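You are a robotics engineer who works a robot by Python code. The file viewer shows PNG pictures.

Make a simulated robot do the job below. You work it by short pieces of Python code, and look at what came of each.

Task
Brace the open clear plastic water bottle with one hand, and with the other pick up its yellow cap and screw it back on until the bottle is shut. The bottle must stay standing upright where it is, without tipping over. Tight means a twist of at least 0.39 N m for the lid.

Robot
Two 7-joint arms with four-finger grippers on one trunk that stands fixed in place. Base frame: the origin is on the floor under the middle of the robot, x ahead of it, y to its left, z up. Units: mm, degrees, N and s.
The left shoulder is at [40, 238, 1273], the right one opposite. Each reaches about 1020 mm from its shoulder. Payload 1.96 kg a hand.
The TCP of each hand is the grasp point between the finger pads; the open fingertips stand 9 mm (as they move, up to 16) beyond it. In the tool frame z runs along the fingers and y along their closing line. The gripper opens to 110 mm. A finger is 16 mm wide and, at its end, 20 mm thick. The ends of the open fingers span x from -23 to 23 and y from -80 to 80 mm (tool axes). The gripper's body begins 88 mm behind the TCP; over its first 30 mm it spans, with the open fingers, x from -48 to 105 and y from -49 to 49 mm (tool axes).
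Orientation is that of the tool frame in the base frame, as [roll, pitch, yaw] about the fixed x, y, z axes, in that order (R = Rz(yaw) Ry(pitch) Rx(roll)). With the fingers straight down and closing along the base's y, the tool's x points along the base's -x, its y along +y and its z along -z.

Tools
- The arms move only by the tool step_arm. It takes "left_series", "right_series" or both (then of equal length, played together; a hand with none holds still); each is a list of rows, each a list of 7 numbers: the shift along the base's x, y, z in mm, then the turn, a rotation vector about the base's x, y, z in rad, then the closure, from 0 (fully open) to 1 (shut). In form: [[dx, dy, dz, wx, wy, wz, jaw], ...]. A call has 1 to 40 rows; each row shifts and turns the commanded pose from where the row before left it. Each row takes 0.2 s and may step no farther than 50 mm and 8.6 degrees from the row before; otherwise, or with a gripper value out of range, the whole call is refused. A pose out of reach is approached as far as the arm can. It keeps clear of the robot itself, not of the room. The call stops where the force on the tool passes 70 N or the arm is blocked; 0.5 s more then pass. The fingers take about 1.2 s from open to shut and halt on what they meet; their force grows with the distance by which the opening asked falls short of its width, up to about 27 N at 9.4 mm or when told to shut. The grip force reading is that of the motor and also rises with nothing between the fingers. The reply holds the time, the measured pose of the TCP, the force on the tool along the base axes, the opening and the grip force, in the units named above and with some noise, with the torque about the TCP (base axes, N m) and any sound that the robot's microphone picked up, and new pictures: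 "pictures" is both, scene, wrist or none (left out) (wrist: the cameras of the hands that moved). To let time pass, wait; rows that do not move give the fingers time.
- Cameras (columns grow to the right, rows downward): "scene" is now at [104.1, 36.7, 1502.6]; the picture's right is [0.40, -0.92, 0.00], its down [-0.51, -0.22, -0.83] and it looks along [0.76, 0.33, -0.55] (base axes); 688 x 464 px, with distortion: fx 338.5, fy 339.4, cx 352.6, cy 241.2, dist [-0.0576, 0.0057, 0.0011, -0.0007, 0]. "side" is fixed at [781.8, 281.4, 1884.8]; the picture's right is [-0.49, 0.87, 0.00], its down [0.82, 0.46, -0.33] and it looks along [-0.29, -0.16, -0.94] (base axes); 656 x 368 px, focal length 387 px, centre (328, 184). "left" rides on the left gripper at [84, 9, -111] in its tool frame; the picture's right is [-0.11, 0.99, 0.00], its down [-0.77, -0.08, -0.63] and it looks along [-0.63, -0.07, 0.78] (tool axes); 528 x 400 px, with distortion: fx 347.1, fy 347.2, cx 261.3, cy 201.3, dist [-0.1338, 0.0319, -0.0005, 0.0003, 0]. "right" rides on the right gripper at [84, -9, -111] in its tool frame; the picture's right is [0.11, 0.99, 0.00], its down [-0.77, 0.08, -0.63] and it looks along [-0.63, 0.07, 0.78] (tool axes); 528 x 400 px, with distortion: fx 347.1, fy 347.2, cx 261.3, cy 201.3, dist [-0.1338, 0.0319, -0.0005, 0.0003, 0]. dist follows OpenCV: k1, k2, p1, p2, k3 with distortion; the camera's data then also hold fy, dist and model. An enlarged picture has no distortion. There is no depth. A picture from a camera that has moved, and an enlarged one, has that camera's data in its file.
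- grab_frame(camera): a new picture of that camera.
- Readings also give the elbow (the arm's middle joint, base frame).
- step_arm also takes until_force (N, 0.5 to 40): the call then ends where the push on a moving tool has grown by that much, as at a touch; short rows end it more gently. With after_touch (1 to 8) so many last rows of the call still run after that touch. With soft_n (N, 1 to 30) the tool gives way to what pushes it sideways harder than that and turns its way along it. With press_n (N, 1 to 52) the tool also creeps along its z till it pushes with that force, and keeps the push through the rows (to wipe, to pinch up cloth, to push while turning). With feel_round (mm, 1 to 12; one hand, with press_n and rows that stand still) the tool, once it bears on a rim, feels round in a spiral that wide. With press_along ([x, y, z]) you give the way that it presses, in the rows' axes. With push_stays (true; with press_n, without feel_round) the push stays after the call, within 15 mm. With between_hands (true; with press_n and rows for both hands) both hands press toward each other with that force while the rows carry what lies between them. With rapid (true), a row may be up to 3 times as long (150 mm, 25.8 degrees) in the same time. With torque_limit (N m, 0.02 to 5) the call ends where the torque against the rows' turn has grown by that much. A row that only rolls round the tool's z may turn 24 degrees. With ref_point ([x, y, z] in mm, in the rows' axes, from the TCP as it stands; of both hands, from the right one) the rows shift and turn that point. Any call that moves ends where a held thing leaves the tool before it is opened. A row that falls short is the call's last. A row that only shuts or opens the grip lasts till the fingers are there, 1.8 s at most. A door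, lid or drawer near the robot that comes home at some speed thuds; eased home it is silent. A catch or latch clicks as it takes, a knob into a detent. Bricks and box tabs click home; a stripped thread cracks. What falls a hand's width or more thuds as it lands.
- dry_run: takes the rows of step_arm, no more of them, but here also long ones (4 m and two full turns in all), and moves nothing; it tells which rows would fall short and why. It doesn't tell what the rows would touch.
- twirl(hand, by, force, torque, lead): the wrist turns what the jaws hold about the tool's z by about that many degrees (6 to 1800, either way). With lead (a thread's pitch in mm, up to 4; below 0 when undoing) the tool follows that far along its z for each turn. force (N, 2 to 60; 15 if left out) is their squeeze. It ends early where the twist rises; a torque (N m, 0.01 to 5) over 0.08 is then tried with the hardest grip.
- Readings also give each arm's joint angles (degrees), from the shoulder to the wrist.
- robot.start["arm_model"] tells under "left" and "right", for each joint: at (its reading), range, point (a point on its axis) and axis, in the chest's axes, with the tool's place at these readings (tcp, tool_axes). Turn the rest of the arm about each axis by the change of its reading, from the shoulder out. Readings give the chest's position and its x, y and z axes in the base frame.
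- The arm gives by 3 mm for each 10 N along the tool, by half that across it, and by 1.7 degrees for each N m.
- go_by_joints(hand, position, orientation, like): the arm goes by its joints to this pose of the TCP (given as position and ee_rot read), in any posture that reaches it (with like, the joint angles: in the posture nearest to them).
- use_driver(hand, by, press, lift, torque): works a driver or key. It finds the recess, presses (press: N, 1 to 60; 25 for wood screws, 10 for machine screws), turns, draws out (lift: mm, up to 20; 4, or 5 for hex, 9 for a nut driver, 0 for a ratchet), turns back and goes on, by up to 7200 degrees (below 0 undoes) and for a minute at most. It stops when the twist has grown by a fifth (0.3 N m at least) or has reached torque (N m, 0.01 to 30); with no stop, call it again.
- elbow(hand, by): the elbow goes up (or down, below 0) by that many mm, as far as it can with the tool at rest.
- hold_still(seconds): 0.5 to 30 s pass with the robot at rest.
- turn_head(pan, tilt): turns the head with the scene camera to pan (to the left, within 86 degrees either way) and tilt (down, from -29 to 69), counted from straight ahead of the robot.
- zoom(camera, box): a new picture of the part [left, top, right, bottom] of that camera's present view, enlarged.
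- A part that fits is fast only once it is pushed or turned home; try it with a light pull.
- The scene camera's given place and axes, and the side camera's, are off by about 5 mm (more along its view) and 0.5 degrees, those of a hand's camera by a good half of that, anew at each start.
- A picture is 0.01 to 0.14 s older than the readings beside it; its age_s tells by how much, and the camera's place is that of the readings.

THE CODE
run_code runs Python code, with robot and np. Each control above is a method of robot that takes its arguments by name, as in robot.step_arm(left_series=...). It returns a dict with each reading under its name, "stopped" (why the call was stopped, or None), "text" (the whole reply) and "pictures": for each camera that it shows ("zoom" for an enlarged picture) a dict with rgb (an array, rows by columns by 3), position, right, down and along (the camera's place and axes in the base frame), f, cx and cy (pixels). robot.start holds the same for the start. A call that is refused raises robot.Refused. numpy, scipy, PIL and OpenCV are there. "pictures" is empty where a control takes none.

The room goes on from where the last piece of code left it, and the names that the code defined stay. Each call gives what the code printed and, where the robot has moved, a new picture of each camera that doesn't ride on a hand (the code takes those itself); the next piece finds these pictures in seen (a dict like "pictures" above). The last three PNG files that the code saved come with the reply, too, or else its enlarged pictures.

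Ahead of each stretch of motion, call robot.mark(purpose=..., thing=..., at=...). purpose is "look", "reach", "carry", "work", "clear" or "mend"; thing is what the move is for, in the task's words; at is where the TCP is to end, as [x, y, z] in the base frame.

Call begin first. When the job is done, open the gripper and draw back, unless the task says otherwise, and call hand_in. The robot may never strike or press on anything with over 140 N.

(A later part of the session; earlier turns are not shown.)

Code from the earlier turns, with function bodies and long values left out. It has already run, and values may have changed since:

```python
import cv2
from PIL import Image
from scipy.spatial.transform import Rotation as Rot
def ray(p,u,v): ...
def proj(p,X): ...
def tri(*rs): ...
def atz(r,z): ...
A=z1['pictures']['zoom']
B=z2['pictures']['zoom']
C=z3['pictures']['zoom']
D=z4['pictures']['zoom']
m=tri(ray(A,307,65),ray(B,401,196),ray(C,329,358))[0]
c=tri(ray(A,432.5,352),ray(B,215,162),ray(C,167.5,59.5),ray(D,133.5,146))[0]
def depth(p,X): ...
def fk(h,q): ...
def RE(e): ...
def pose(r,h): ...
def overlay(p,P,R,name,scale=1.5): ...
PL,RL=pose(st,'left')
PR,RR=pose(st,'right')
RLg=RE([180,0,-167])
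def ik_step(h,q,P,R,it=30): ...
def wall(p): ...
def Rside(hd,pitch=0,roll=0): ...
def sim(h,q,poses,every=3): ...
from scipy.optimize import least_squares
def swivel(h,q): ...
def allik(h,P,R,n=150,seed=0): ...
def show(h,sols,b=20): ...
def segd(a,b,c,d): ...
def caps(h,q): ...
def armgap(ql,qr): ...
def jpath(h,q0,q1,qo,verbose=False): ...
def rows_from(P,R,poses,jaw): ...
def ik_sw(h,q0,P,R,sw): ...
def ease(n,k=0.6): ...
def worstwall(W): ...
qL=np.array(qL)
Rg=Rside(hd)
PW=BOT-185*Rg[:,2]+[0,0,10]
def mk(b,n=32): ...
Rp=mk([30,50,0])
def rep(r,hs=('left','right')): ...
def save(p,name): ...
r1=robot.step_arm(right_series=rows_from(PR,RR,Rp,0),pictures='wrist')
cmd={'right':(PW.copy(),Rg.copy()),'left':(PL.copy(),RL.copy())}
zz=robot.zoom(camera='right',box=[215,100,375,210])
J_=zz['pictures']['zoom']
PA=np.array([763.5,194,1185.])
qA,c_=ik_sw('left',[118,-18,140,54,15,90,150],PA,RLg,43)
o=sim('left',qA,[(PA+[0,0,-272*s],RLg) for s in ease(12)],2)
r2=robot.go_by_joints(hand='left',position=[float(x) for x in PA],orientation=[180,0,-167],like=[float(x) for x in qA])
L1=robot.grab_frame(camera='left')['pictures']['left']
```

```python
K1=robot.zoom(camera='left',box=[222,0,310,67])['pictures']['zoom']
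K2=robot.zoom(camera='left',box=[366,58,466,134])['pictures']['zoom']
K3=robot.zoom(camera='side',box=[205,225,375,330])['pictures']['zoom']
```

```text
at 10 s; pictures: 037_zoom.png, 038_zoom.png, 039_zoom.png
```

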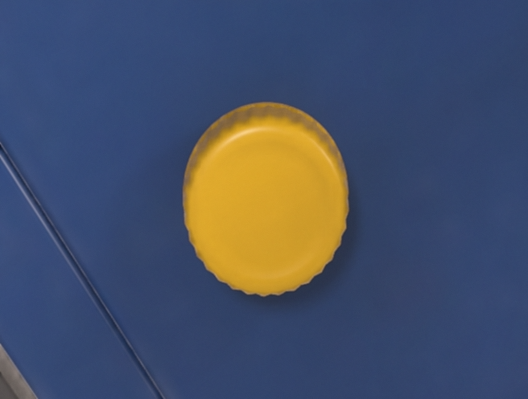

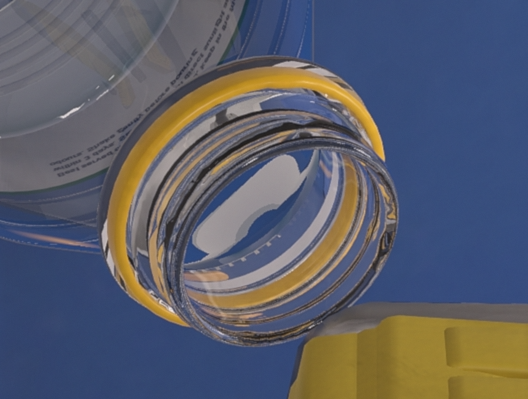

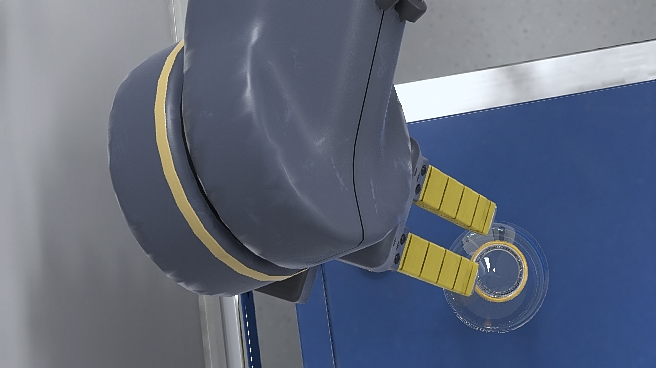

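```python
def corr(p,e):
    # e: 3 translation (camera axes), 3 rotvec (camera axes, rad)
    M=np.c_[p['right'],p['down'],p['along']];M2=M@Rot.from_rotvec(e[3:]).as_matrix()
    q=dict(p);q['position']=p['position']+M@e[:3];q['right'],q['down'],q['along']=M2.T
    return q
cams=['scene','side','left','right'];sig={'scene':(4,0.4),'side':(4,0.4),'left':(2.2,0.25),'right':(2.2,0.25)}
obs=[('scene',A,'m',(307,65),1.5),('side',B,'m',(401,196),1.5),('right',C,'m',(329,358),1.5),
('scene',A,'c',(432.5,352),1.5),('side',B,'c',(215,162),1.5),('right',C,'c',(167.5,59.5),1.5),('left',D,'c',(133.5,146),2),
('right',J_,'c',(398,263.5),2),('left',K1,'c',(267,211),3)]
rim=[('left',K2,[(168,272),(178,310),(205,335),(250,347),(300,338),(345,310),(380,272),(398,225),(393,180),(365,148),(320,136),(270,143),(220,173),(183,220)])]
def ba():
    def f(x):
        pts={'c':x[:3],'m':x[3:6]};E_={k:x[7+6*i:13+6*i] for i,k in enumerate(cams)};res=[]
        for k,p,n_,uv,s_ in obs: res+=list((proj(corr(p,E_[k]),pts[n_])-uv)/s_)
        for k,p,uvs in rim:
            q=corr(p,E_[k])
            res+=[(np.linalg.norm(atz(ray(q,*uv),x[5])-x[3:6])-x[6])/0.5 for uv in uvs]
        for k in cams: res+=list(E_[k][:3]/sig[k][0])+list(np.degrees(E_[k][3:])/sig[k][1])
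        return np.array(res)
    r=least_squares(f,np.r_[c,m,12,np.zeros(24)],x_scale=np.r_[np.ones(7),np.tile([1,1,1,.002,.002,.002],4)])
    sd=np.sqrt(np.diag(np.linalg.inv(r.jac.T@r.jac)))
    print('cap',r.x[:3],sd[:3],'mouth',r.x[3:6],sd[3:6],'r',r.x[6],'cost',r.cost)
    E_={k:r.x[7+6*i:13+6*i] for i,k in enumerate(cams)}
    for k in cams:print(k,E_[k][:3],np.degrees(E_[k][3:]).round(2).tolist())
    return r.x[:3],r.x[3:6],E_
c1,m1,EC=ba()
print('dist',np.linalg.norm((c1-m1)[:2]),np.degrees(np.arctan2(*(m1-c1)[1::-1])))
def circles(p,L,name,scale=2):
    im=cv2.resize(np.ascontiguousarray(p['rgb']),None,fx=scale,fy=scale,interpolation=cv2.INTER_CUBIC)
    for X,r_,col in L:
        uv=(np.array([proj(p,np.array(X)+[r_*np.cos(a),r_*np.sin(a),0]) for a in np.linspace(0,2*np.pi,60)])+.5)*scale-.5
        cv2.polylines(im,[np.round(uv).astype(np.int32)],True,col,1,cv2.LINE_AA)
    Image.fromarray(im).save(name)
circles(corr(J_,EC['right']),[(c1,15,(255,0,0)),(c1-[0,0,14],16,(0,255,0)),([m1[0],m1[1],c1[2]-14],30,(0,255,0)),([m1[0],m1[1],c1[2]+4],32.7,(255,0,0))],'o1.png')
circles(corr(K2,EC['left']),[(m1,12.7,(255,0,0)),(m1-[0,0,14],16.2,(0,255,0))],'o2.png')
```

```text
cap [765.1 198.4 914.7] [2.3 1.5 2.1] mouth [ 745.1  280.5 1115.2] [2.  1.6 1.6] r 12.725811900901412 cost 5.683037814323084
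scene [-0.  -3.  -2.3] [0.23, 0.09, 0.02]
side [ 0.3 -1.  -0.5] [-0.03, -0.31, 0.01]
left [-2.7 -1.2  1.5] [0.0, 0.16, -0.24]
right [-2.2  0.6  1. ] [-0.21, -0.18, -0.06]
dist 84.57569211011729 103.70010683318688
at 10 s; pictures: o1.png, o2.png
```

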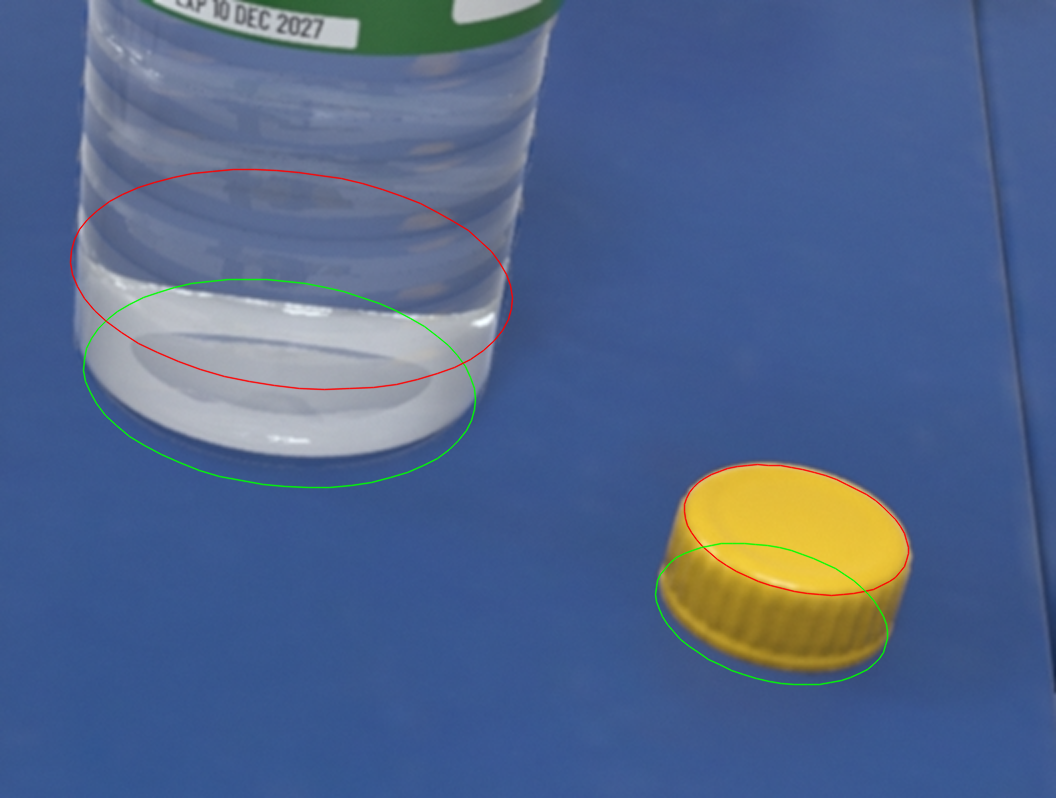

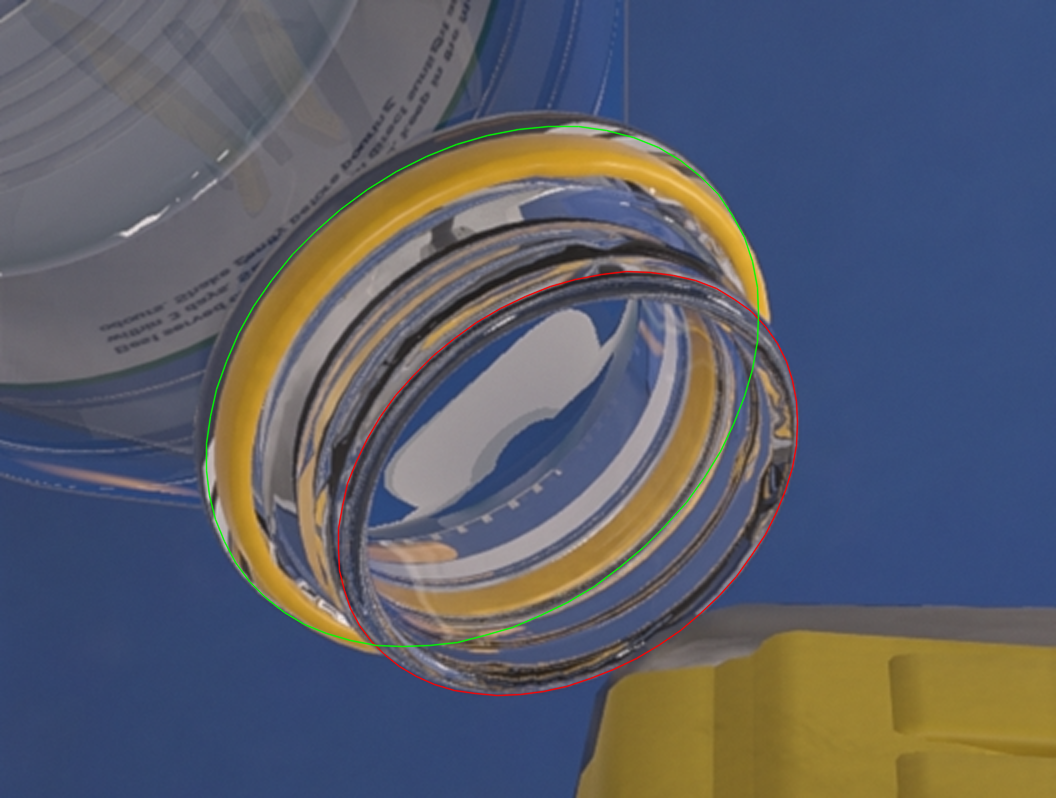

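```python
def line(h,P,R=None,n=10,jaw=0,k=0.6):
    P0,R0=cmd[h];R=R0 if R is None else R;P=np.array(P,float)
    rv=Rot.from_matrix(R@R0.T).as_rotvec()
    poses=[(P0+(P-P0)*s,Rot.from_rotvec(rv*s).as_matrix()@R0) for s in ease(n,k)]
    return rows_from(P0,R0,poses,jaw),(P,R)
cmd['left']=pose(r2,'left')
T=np.array([766,192.5,965.])
rows,end=line('left',T,RLg,n=17,jaw=0.53,k=0.9)
print(np.cumsum(np.array(rows)[:,2]))
d=robot.dry_run(left_series=rows+[[0,0,-46,0,0,0,0.53]])['text'];print(d)
if d=='every row is in reach':
    robot.mark(purpose='reach',thing='yellow cap',at=[766,193,921])
    r3=robot.step_arm(left_series=rows,pictures='wrist');cmd['left']=end
    rep(r3,('left',));save(r3['pictures']['left'],'left.png')
    R3=robot.grab_frame(camera='right')['pictures']['right'];save(R3,'right.png')
```

```text
[  -1.6   -4.7  -10.6  -20.4  -34.4  -52.5  -74.1  -97.8 -122.4 -146.1
 -167.7 -185.8 -199.8 -209.6 -215.5 -218.6 -220.2]
every row is in reach
t 13.3 stopped None
left {'position': [766.2, 193.5, 964.9], 'ee_rot': [179.9, 0.0, -167.0], 'ft_force': [0.1, 0.4, -0.1], 'moment': [-0.01, 0.01, 0.01], 'gripper_width': 53.1, 'finger_force': 2.9, 'joint angles': [98.4, -21.9, 129.8, 53.6, 37.5, 78.8, 148.2], 'elbow': [457.1, 97.4, 1313.3]}
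{"left joints allow a turn about the tool's z of": [330.0, -20.0]}
at 13 s; pictures: scene, side, left.png, right.png
```

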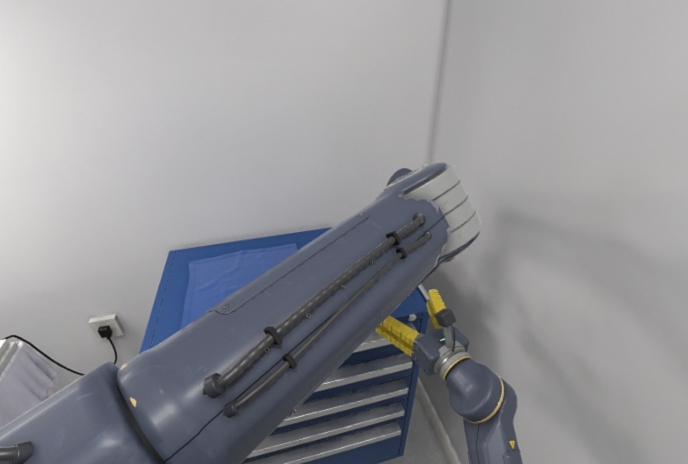

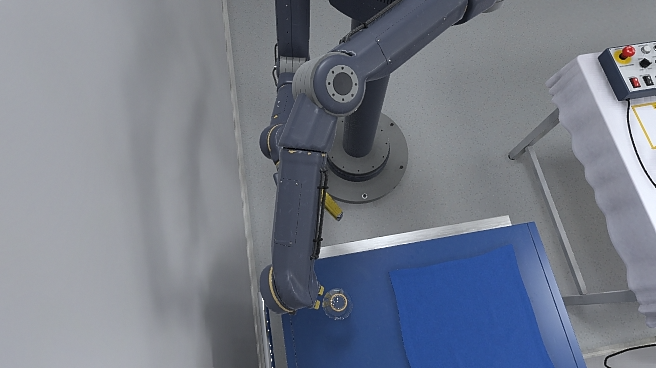

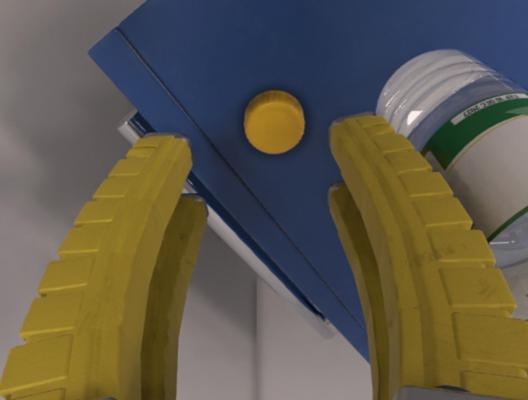

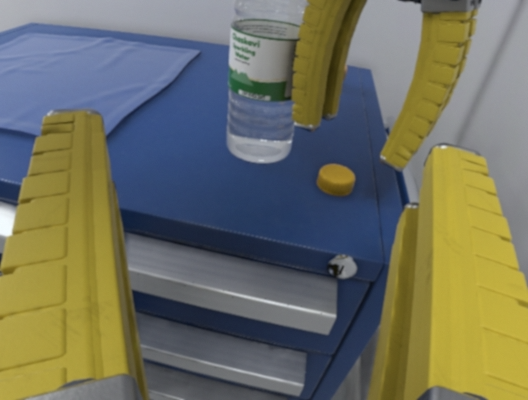

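```python
K4=robot.zoom(camera='left',box=[120,70,400,240])['pictures']['zoom']
K5=robot.zoom(camera='right',box=[275,85,435,205])['pictures']['zoom']
K6=robot.zoom(camera='left',box=[222,82,328,162])['pictures']['zoom']
def big(p,name,s=2): Image.fromarray(cv2.resize(np.ascontiguousarray(p['rgb']),None,fx=s,fy=s,interpolation=cv2.INTER_CUBIC)).save(name)
big(K4,'o1.png');big(K5,'o2.png')
circles(corr(K6,EC['left']),[(c1,15,(255,0,0)),(c1-[0,0,12],15.7,(0,255,0))],'o3.png')
```

```text
at 13 s; pictures: o1.png, o2.png, o3.png
```

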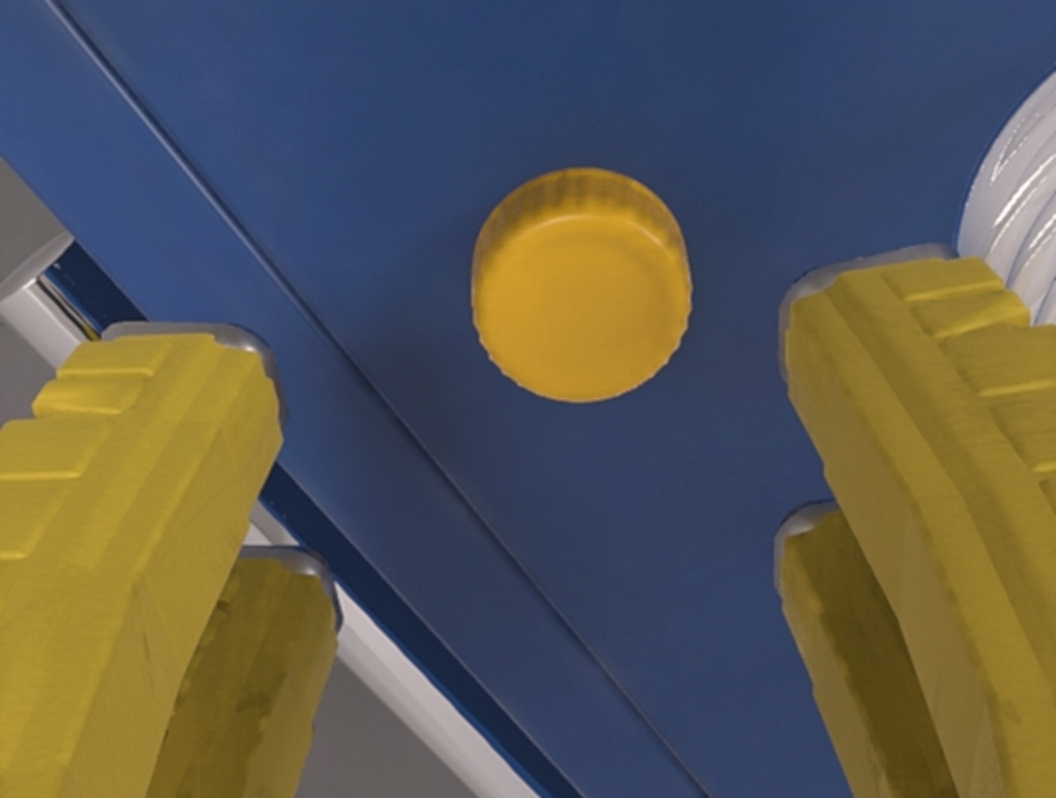

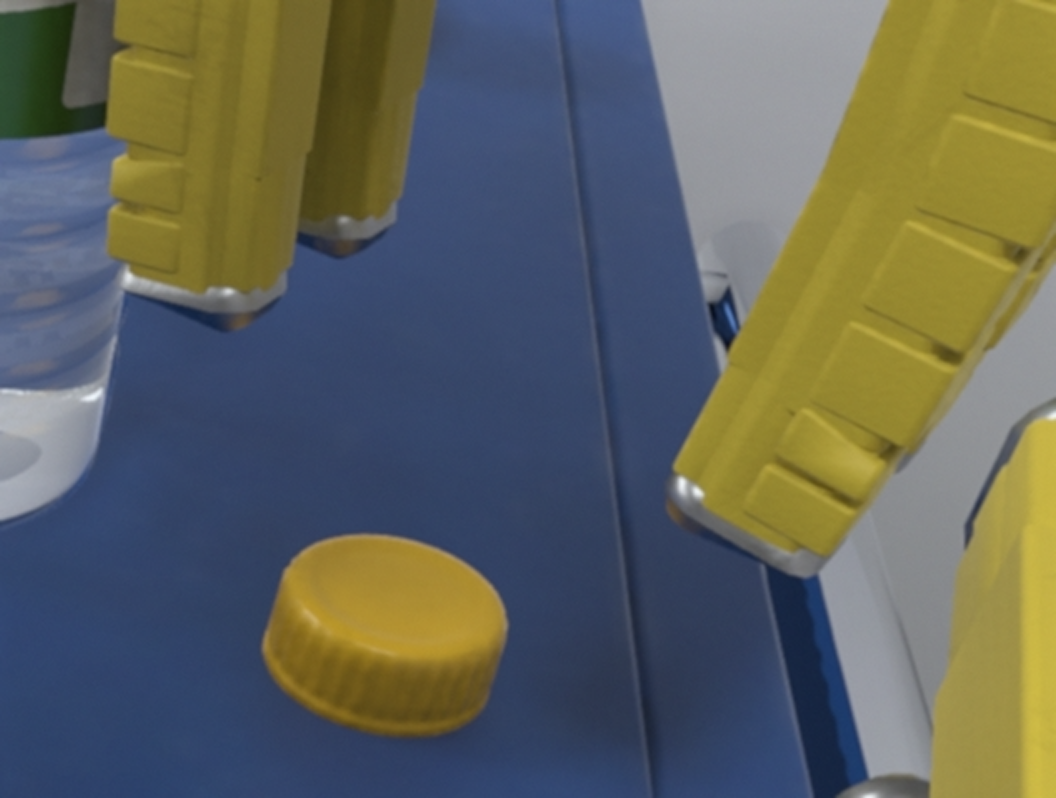

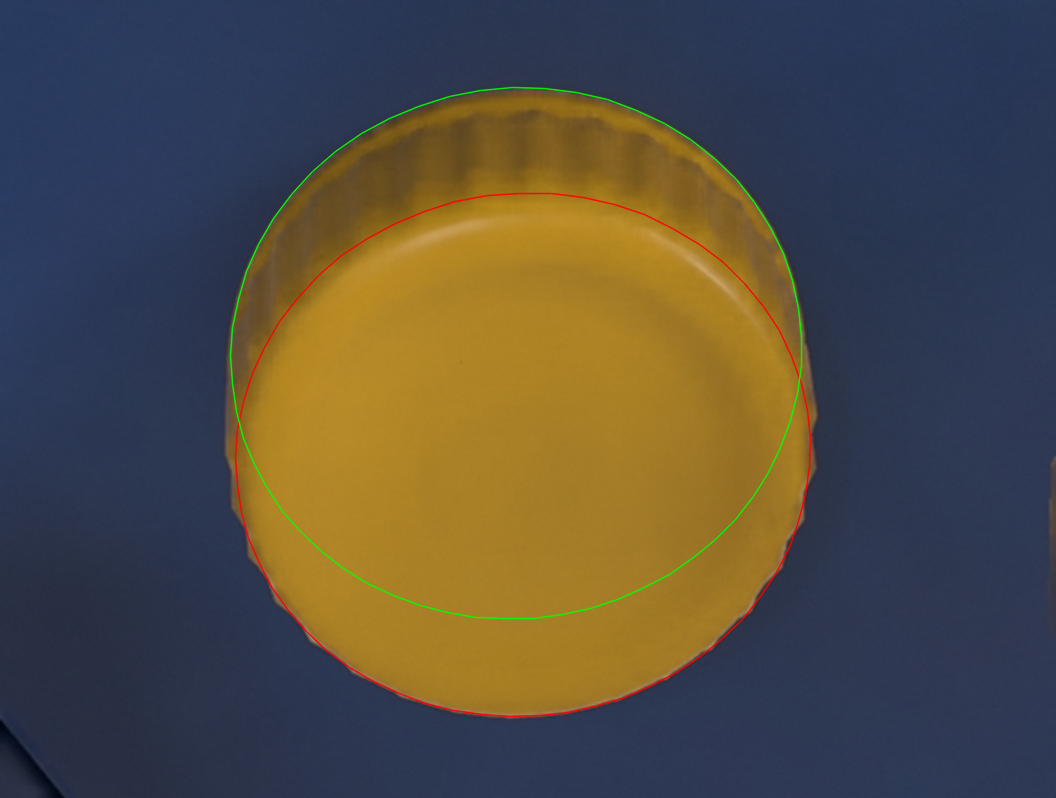

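```python
P3,R3m=pose(r3,'left');l=corr(K4,EC['left']);r_=corr(K5,EC['right'])
for nm,a,b in [('+in',(800,285),(232,302)),('-in',(254,340),(680,492)),('-out',(108,328),(800,572)),('+out',(947,248),(125,286))]:
    X,e=tri(ray(l,a[0]/2,a[1]/2),ray(r_,b[0]/2,b[1]/2));print(nm,X,R3m.T@(X-P3),e)
# lowest point of the tip: on plane tool x=15
def onplane(rr,P,nrm):
    o,d=rr;return o+d*((P-o)@nrm)/(d@nrm)
for uv,x in (((230,331),15),((230,331),21),((342,257),-15),((342,257),-9)):
    print(R3m.T@(onplane(ray(r_,uv[0]/2,uv[1]/2),P3+x*R3m[:,0],R3m[:,0])-P3))
rf=corr(R3,EC['right'])
for uv in ((305,2),(300,30),(296,60),(294,100)): print('outer',R3m.T@(onplane(ray(rf,*uv),P3+23*R3m[:,0],R3m[:,0])-P3))
obs.append(('left',K6,'c',tuple(proj(corr(K6,EC['left']),c1)+[-1,1]),3))
c1,m1,EC=ba();print(R3m.T@(c1-P3),R3m.T@(m1-P3))
```

```text
+in [737.6 215.1 958.7] [23.  27.5  6.2] [0.1, 0.1]
-in [752.3 159.7 957. ] [ 21.2 -29.8   7.8] [0.7, 0.7]
-out [753.9 144.1 954.8] [ 23.1 -45.4  10. ] [0.5, 0.5]
+out [733.6 229.6 955.3] [23.7 42.5  9.6] [0.3, 0.3]
[15.  30.7 14.4]
[21.  27.9 11.1]
[-15.   30.6  14. ]
[-9.  28.2 11.1]
outer [ 23.   51.1 -78.9]
outer [ 23.   51.5 -60.5]
outer [ 23.   50.8 -39.4]
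outer [23.  46.9 -9.5]
cap [765.  198.3 914.9] [2.1 1.3 1.9] mouth [ 744.9  280.5 1115.2] [1.8 1.5 1.5] r 12.711797508783649 cost 5.696433872606713
scene [-0.  -3.  -2.2] [0.23, 0.09, 0.01]
side [ 0.4 -1.2 -0.5] [-0.03, -0.31, -0.0]
left [-2.6 -1.3  1.5] [-0.0, 0.14, -0.24]
right [-2.1  0.5  1. ] [-0.21, -0.18, -0.06]
[ 0.1  4.9 50.1] [   1.2   89.8 -150.2]
at 13 s; pictures: none, as the robot has not moved
```

```python
rows,end=line('left',[766,192.8,916],RLg,n=12,jaw=0.6,k=0.9)
robot.mark(purpose='reach',thing='yellow cap',at=[766,193,916])
r4=robot.step_arm(left_series=rows,until_force=3,pictures='wrist');cmd['left']=end
rep(r4,('left',));save(r4['pictures']['left'],'left.png')
K7=robot.zoom(camera='right',box=[280,125,410,222])['pictures']['zoom'];big(K7,'o2.png')
R4=robot.grab_frame(camera='right')['pictures']['right'];save(R4,'right.png')
```

```text
t 16.8 stopped None
left {'position': [767.8, 193.9, 915.3], 'ee_rot': [-179.6, 0.1, -166.9], 'ft_force': [0.8, -0.9, 0.1], 'moment': [0.02, -0.02, -0.02], 'gripper_width': 45.8, 'finger_force': 3.3, 'joint angles': [93.7, -21.1, 128.9, 51.2, 40.8, 75.6, 149.3], 'elbow': [462.7, 103.7, 1279.5]}
{"left joints allow a turn about the tool's z of": [330.0, -20.0]}
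at 17 s; pictures: scene, side, left.png, o2.png, right.png
```

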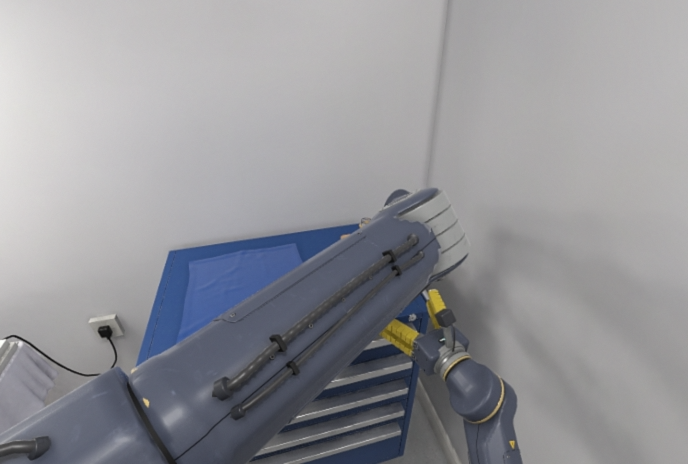

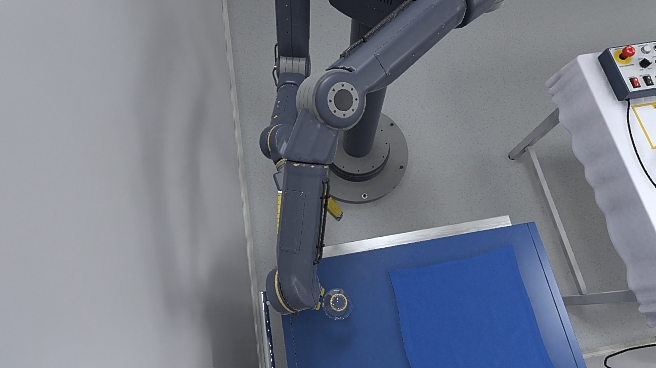

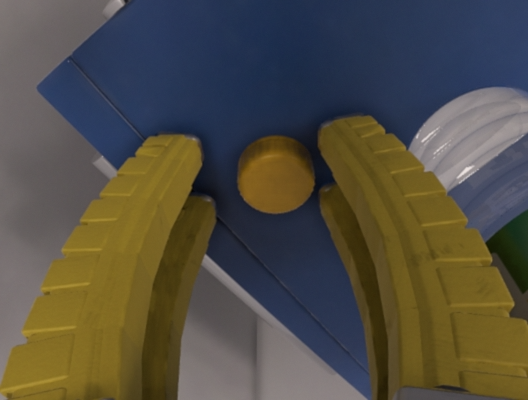

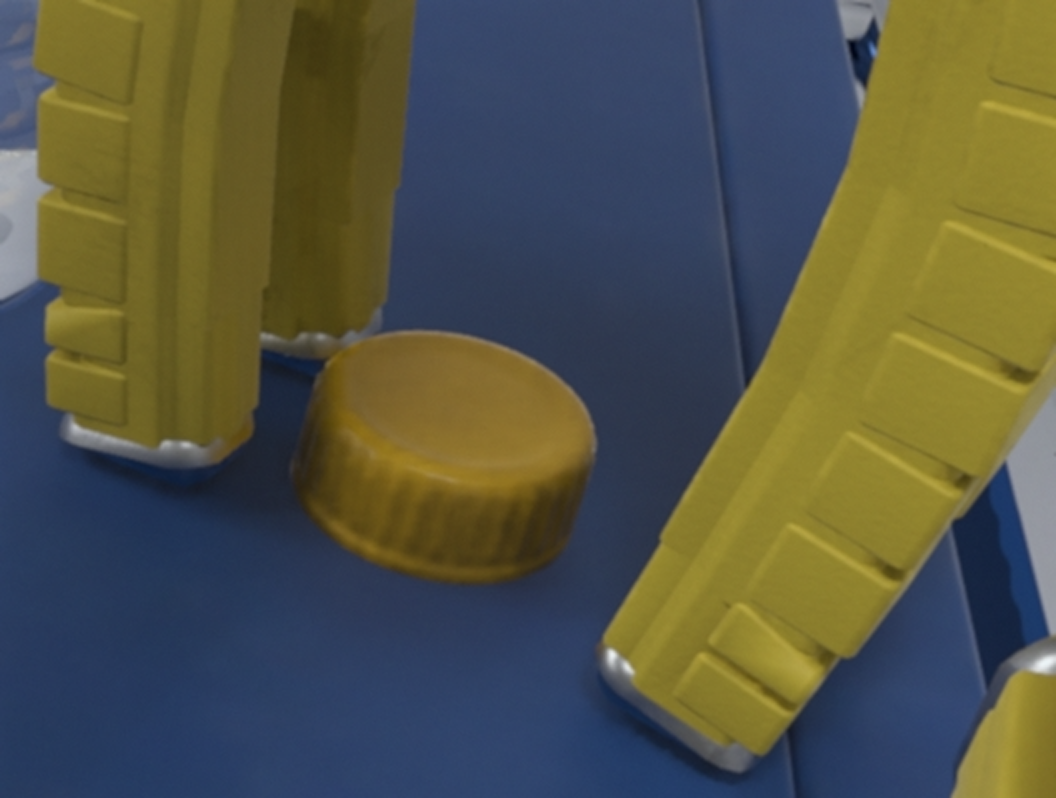

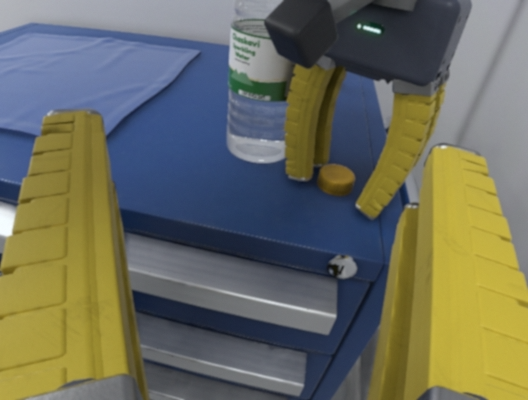

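```python
P4,R4m=pose(r4,'left');l=corr(r4['pictures']['left'],EC['left']);r_=corr(K7,EC['right'])
for nm,a,b in [('+in',(324,123.5),(195,455)),('-in',(196,138),(612,662)),('-out',(158,134),(738,765)),('+out',(362,115),(68,434))]:
    X,e=tri(ray(l,*a),ray(r_,b[0]/2,b[1]/2));print(nm,X,R4m.T@(X-P4),e)
for uv,x in (((188,485),15),((188,485),20),((308,376),-15),((308,376),-10)):
    X=onplane(ray(r_,uv[0]/2,uv[1]/2),P4+x*R4m[:,0],R4m[:,0]);print(X,R4m.T@(X-P4))
X,e=tri(ray(l,276,183),ray(r_,462/2,402/2));print('cap',X,R4m.T@(X-P4),e)
circles(r_,[(c1,15,(255,0,0)),(c1-[0,0,12],15.7,(0,255,0))],'o3.png')
```

```text
+in [739.1 211.9 910. ] [23.9 24.1  5.1] [0.1, 0.1]
-in [752.5 164.8 908. ] [ 21.5 -24.9   7.4] [0.3, 0.3]
-out [754.2 149.1 904.9] [ 23.4 -40.5  10.6] [0.3, 0.3]
+out [735.9 227.1 904.6] [23.6 39.7 10.3] [0.2, 0.2]
[746.9 217.8 899.2] [15.  28.1 15.9]
[742.5 214.4 903. ] [20.  25.8 12.1]
[775.8 225.7 899.1] [-15.   29.2  16. ]
[771.4 222.6 902.5] [-10.   27.2  12.6]
cap [763.9 197.3 916.6] [ 3.1  4.2 -1.3] [0.4, 0.4]
at 17 s; pictures: o3.png
```

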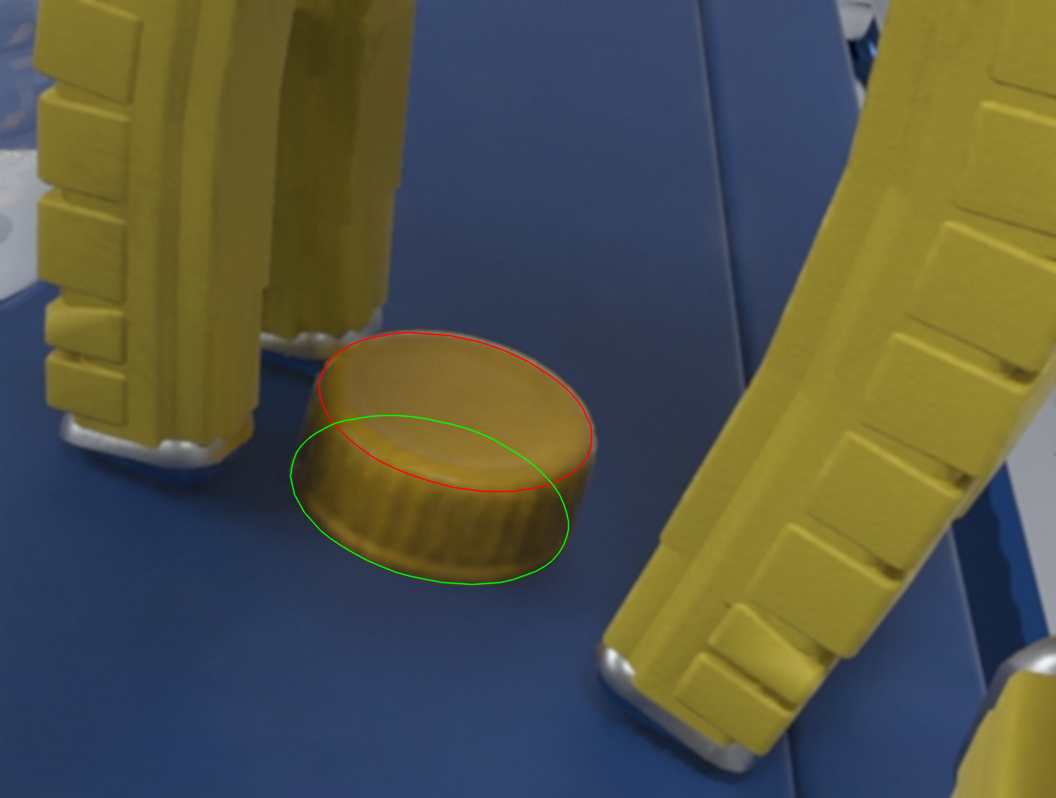

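```python
rows=[[-0.8,-0.1,-0.5,0,0,0,0.64],[-0.8,-0.1,-0.6,0,0,0,0.68],[-0.6,0,-0.5,0,0,0,0.72],[0,0,-0.3,0,0,0,0.76],[0,0,0,0,0,0,0.82],[0,0,0,0,0,0,0.82],[0,0,0,0,0,0,0.82]]
robot.mark(purpose='reach',thing='yellow cap',at=[765.6,193.7,913.4])
r5=robot.step_arm(left_series=rows,pictures='wrist')
rep(r5,('left',));save(r5['pictures']['left'],'left.png')
K8=robot.zoom(camera='right',box=[280,125,410,222])['pictures']['zoom'];big(K8,'o2.png')
K9=robot.zoom(camera='left',box=[175,105,355,240])['pictures']['zoom'];big(K9,'o3.png')
```

```text
t 19.1 stopped None
left {'position': [763.6, 195.3, 914.6], 'ee_rot': [-179.7, 0.1, -167.2], 'ft_force': [-0.5, 0.6, 0.9], 'mean force': [-0.06, 1.09, 1.21], 'moment': [0.03, 0.04, 0.04], 'gripper_width': 21.1, 'finger_force': 4.8, 'joint angles': [93.8, -21.5, 129.0, 52.2, 41.2, 75.0, 149.0], 'elbow': [463.1, 101.2, 1281.5]}
{"left joints allow a turn about the tool's z of": [330.0, -20.0]}
at 19 s; pictures: scene, side, left.png, o2.png, o3.png
```

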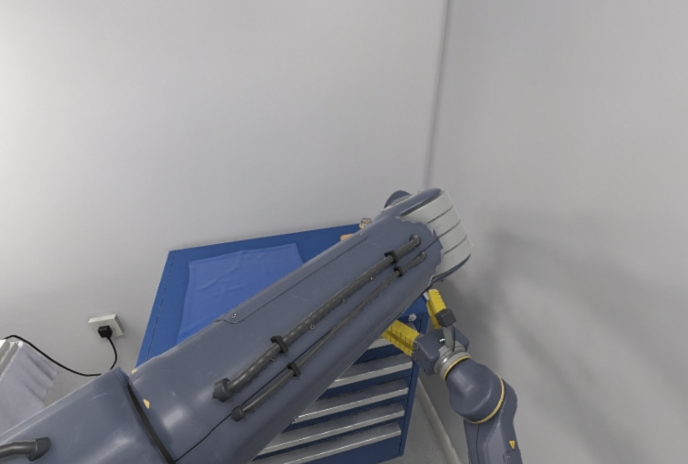

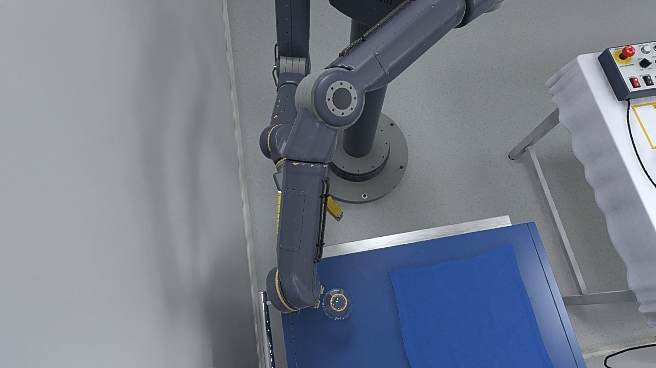

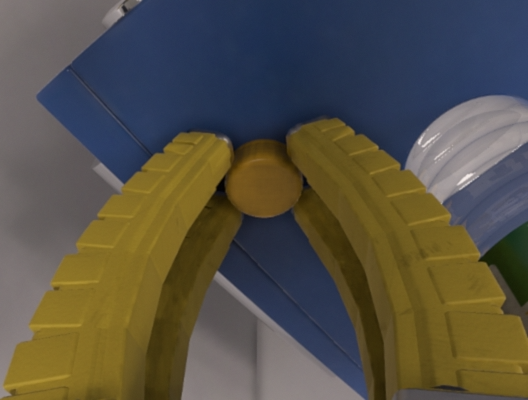

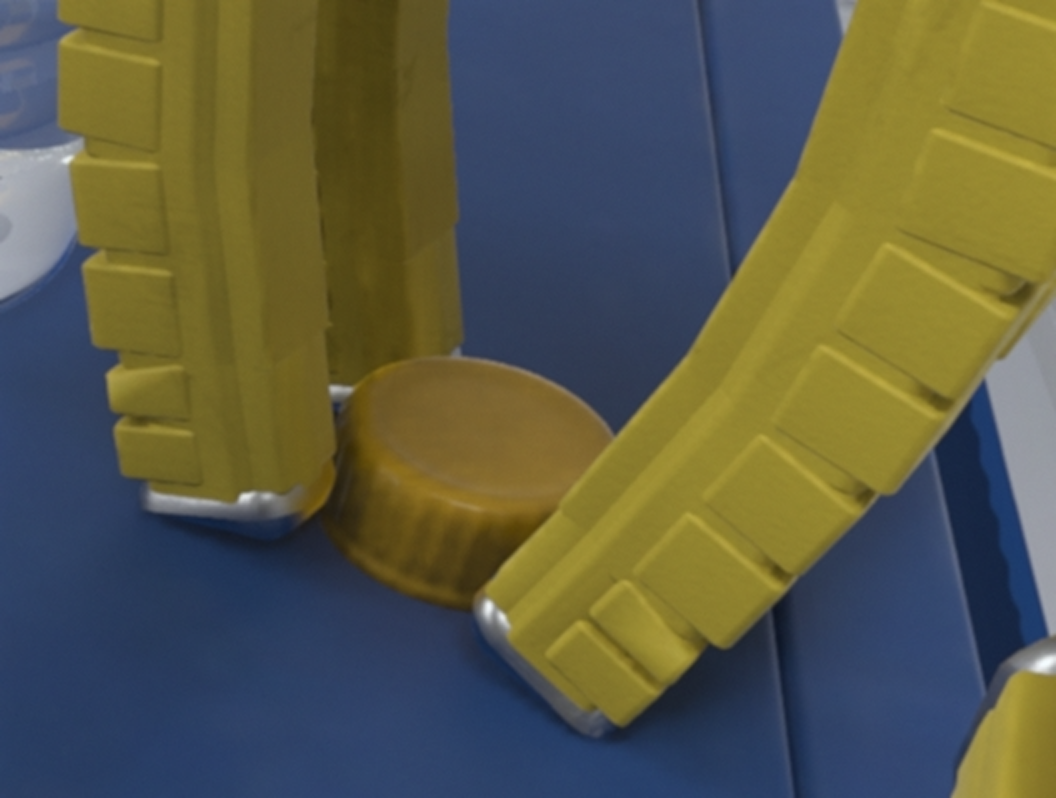

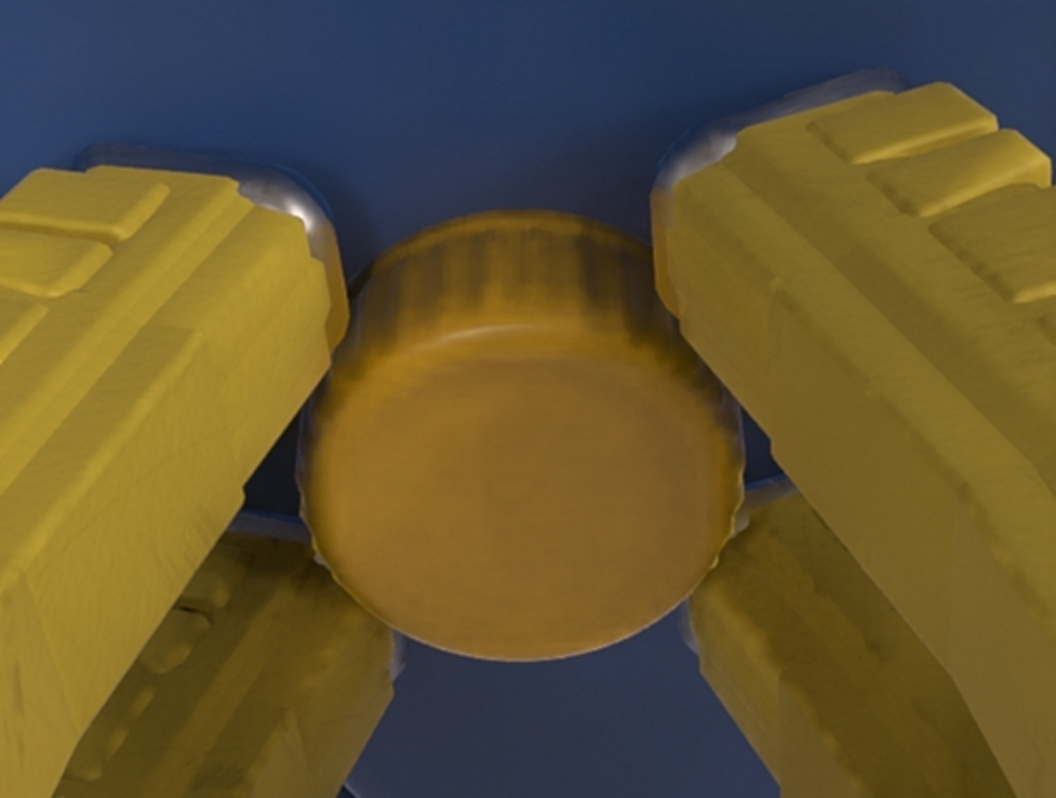

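```python
r6=robot.step_arm(left_series=[[0,0,0,0,0,0,0.86],[0,0,0,0,0,0,0.89],[0,0,0,0,0,0,0.89]],pictures='wrist')
rep(r6,('left',))
K8=robot.zoom(camera='right',box=[280,125,410,222])['pictures']['zoom'];big(K8,'o2.png')
K9=robot.zoom(camera='left',box=[175,105,355,240])['pictures']['zoom'];big(K9,'o3.png')
```

```text
t 20.6 stopped None
left {'position': [763.9, 194.8, 914.7], 'ee_rot': [-179.7, 0.2, -167.3], 'ft_force': [1.1, 0.0, 2.1], 'mean force': [-0.46, 0.13, 1.45], 'moment': [0.02, -0.03, -0.01], 'gripper_width': 19.1, 'finger_force': 15.8, 'joint angles': [93.8, -21.6, 128.8, 52.2, 41.3, 74.9, 149.0], 'elbow': [460.5, 97.7, 1281.7]}
{"left joints allow a turn about the tool's z of": [330.0, -20.0]}
at 21 s; pictures: scene, side, o2.png, o3.png
```

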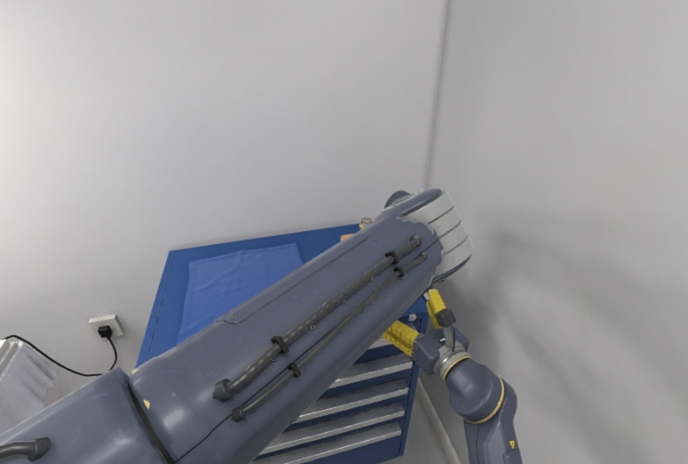

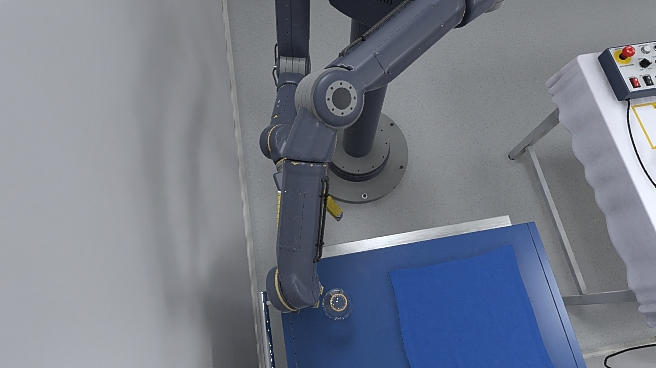

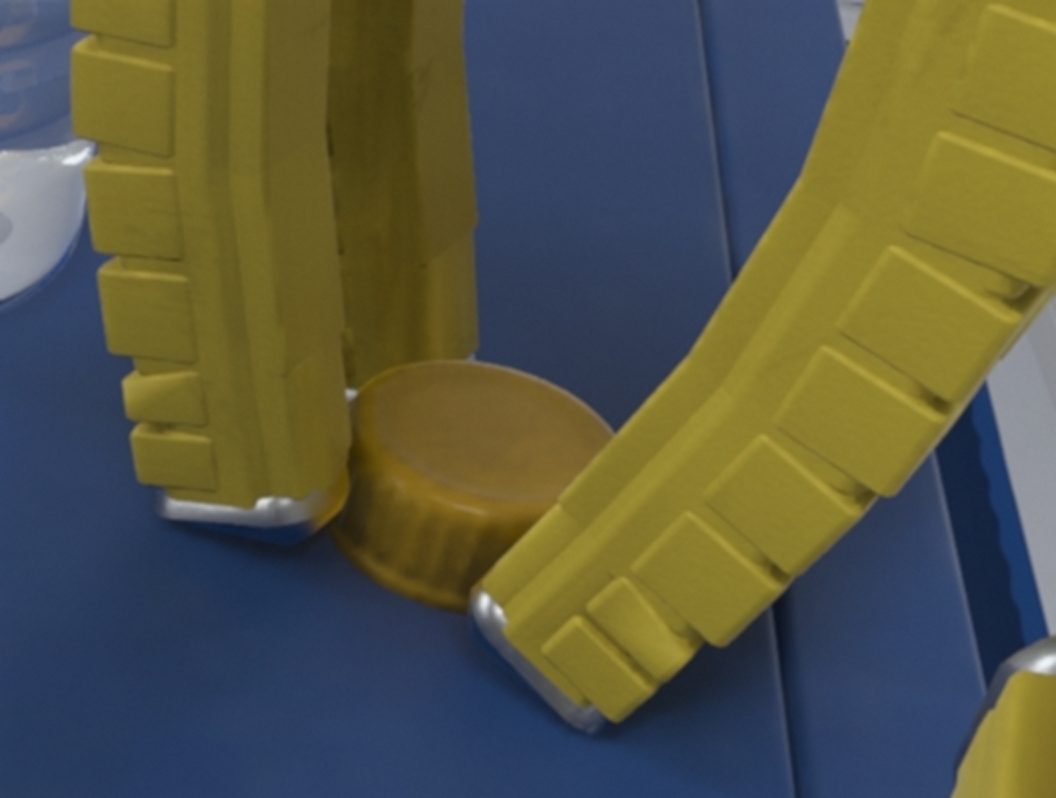

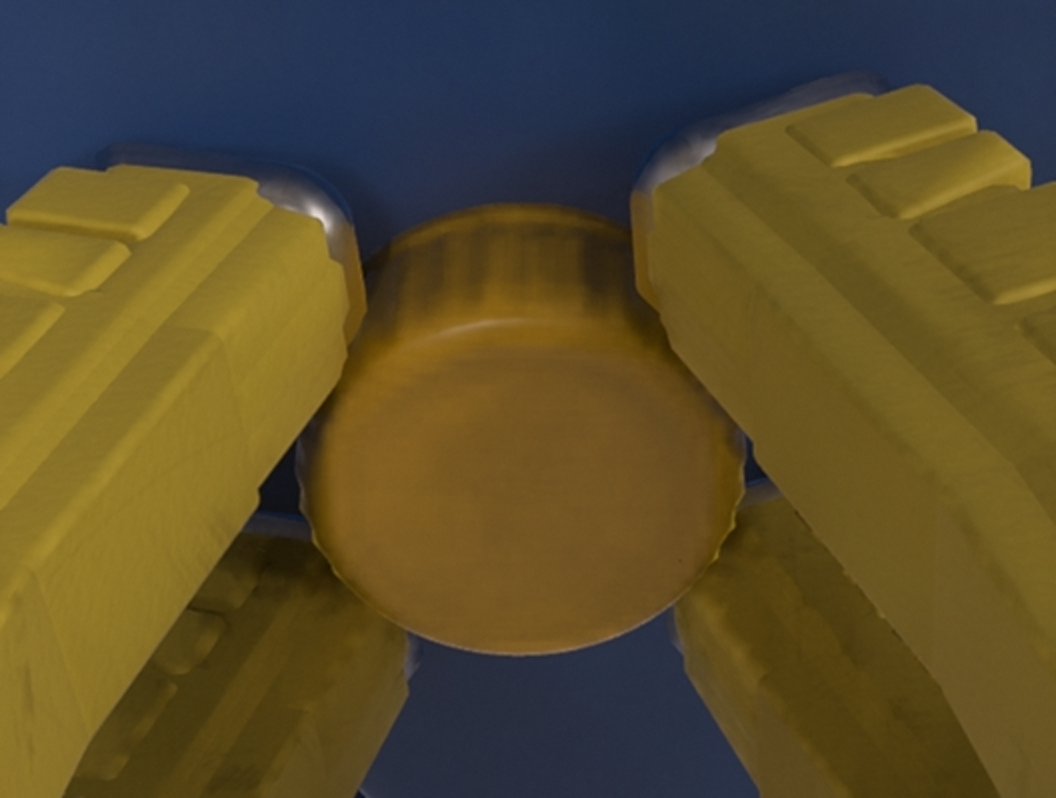

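```python
def es(i,a,b,k=0.9):
    s=np.clip((i-a)/(b-a),0,1);return s-np.sin(2*np.pi*s)/(2*np.pi)*k
Pl0=np.array([763.8,192.6,914.1]);Pl1=np.array([m1[0],m1[1],1165.])
BG=np.array([m1[0],m1[1],987.])+15*Rg[:,2]
N=25;Lp=[];Rp=[]
for i in range(1,N+1):
    a=es(i,0,18);b=es(i,11,23)
    Lp.append((Pl0+(Pl1-Pl0)*[b,b,a],RLg));Rp.append((PW+(BG-PW)*es(i,9,25),Rg))
ql=np.array(r6['left_joint angles']);qr=np.array(r6['right_joint angles']);gs=[]
for (a,_),(b,_) in zip(Lp,Rp):
    ql,_=ik_step('left',ql,a,RLg);qr,_=ik_step('right',qr,b,Rg);gs.append(armgap(ql,qr))
    print(a,round(np.linalg.norm((a-m1)[:2])),b,round(gs[-1]))
lrows=rows_from(Pl0,RLg,Lp,0.89);rrows=rows_from(PW,Rg,Rp,0)
d=robot.dry_run(left_series=lrows,right_series=rrows)['text'];print(d)
if d=='every row is in reach' and min(gs)>15:
    robot.mark(purpose='carry',thing='yellow cap',at=[float(x) for x in Pl1])
    r7=robot.step_arm(left_series=lrows,right_series=rrows,pictures='wrist');cmd={'left':(Pl1,RLg),'right':(BG,Rg)}
    rep(r7);save(r7['pictures']['left'],'left.png');save(r7['pictures']['right'],'right.png')
```

```text
[763.8 192.6 915.7] 90 [624.1 141.3 995. ] 26
[763.8 192.6 918.9] 90 [624.1 141.3 995. ] 27
[763.8 192.6 924.8] 90 [624.1 141.3 995. ] 30
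[763.8 192.6 934.5] 90 [624.1 141.3 995. ] 35
[763.8 192.6 948.4] 90 [624.1 141.3 995. ] 44
[763.8 192.6 966.6] 90 [624.1 141.3 995. ] 54
[763.8 192.6 988.6] 90 [624.1 141.3 995. ] 53
[ 763.8  192.6 1013.3] 90 [624.1 141.3 995. ] 54
[ 763.8  192.6 1039.5] 90 [624.1 141.3 995. ] 61
[ 763.8  192.6 1065.8] 90 [625.1 142.4 994.9] 71
[ 763.8  192.6 1090.5] 90 [627.2 144.9 994.8] 84
[ 763.6  193.6 1112.5] 89 [631.3 149.6 994.6] 97
[ 763.   196.3 1130.7] 86 [638.  157.4 994.1] 107
[ 761.8  202.  1144.6] 80 [647.6 168.4 993.6] 114
[ 759.9  211.  1154.3] 71 [659.8 182.5 992.8] 118
[ 757.3  222.9 1160.2] 59 [674.  198.9 991.9] 119
[ 754.4  236.5 1163.4] 45 [689.3 216.6 991. ] 119
[ 751.4  250.1 1165. ] 31 [704.6 234.3 990.1] 109
[ 748.9  262.1 1165. ] 19 [718.9 250.7 989.2] 96
[ 746.9  271.1 1165. ] 10 [731.1 264.8 988.4] 84
[ 745.7  276.7 1165. ] 4 [740.6 275.9 987.9] 76
[ 745.1  279.4 1165. ] 1 [747.4 283.6 987.4] 70
[ 744.9  280.5 1165. ] 0 [751.5 288.4 987.2] 67
[ 744.9  280.5 1165. ] 0 [753.6 290.8 987.1] 66
[ 744.9  280.5 1165. ] 0 [754.6 291.9 987. ] 65
every row is in reach
t 25.8 stopped None
left {'position': [746.7, 280.3, 1164.9], 'ee_rot': [-179.7, -0.4, -166.8], 'ft_force': [-0.3, 0.4, 0.0], 'moment': [0.0, -0.02, -0.02], 'gripper_width': 19.1, 'finger_force': 15.8, 'joint angles': [115.2, -17.0, 128.2, 59.2, 25.0, 95.1, 134.3], 'elbow': [439.5, 134.2, 1437.7]}
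right {'position': [754.9, 291.7, 988.3], 'ee_rot': [-122.3, -89.9, -7.9], 'ft_force': [-0.4, -0.2, -0.5], 'moment': [-0.01, 0.01, 0.0], 'gripper_width': 110.0, 'finger_force': 0.0, 'joint angles': [43.1, -14.2, -42.1, 55.3, -116.0, 11.2, -50.0], 'elbow': [348.9, -108.6, 979.8]}
{"left joints allow a turn about the tool's z of": [310.0, -80.0], "right joints allow a turn about the tool's z of": [10.0, -190.0]}
at 26 s; pictures: scene, side, left.png, right.png
```

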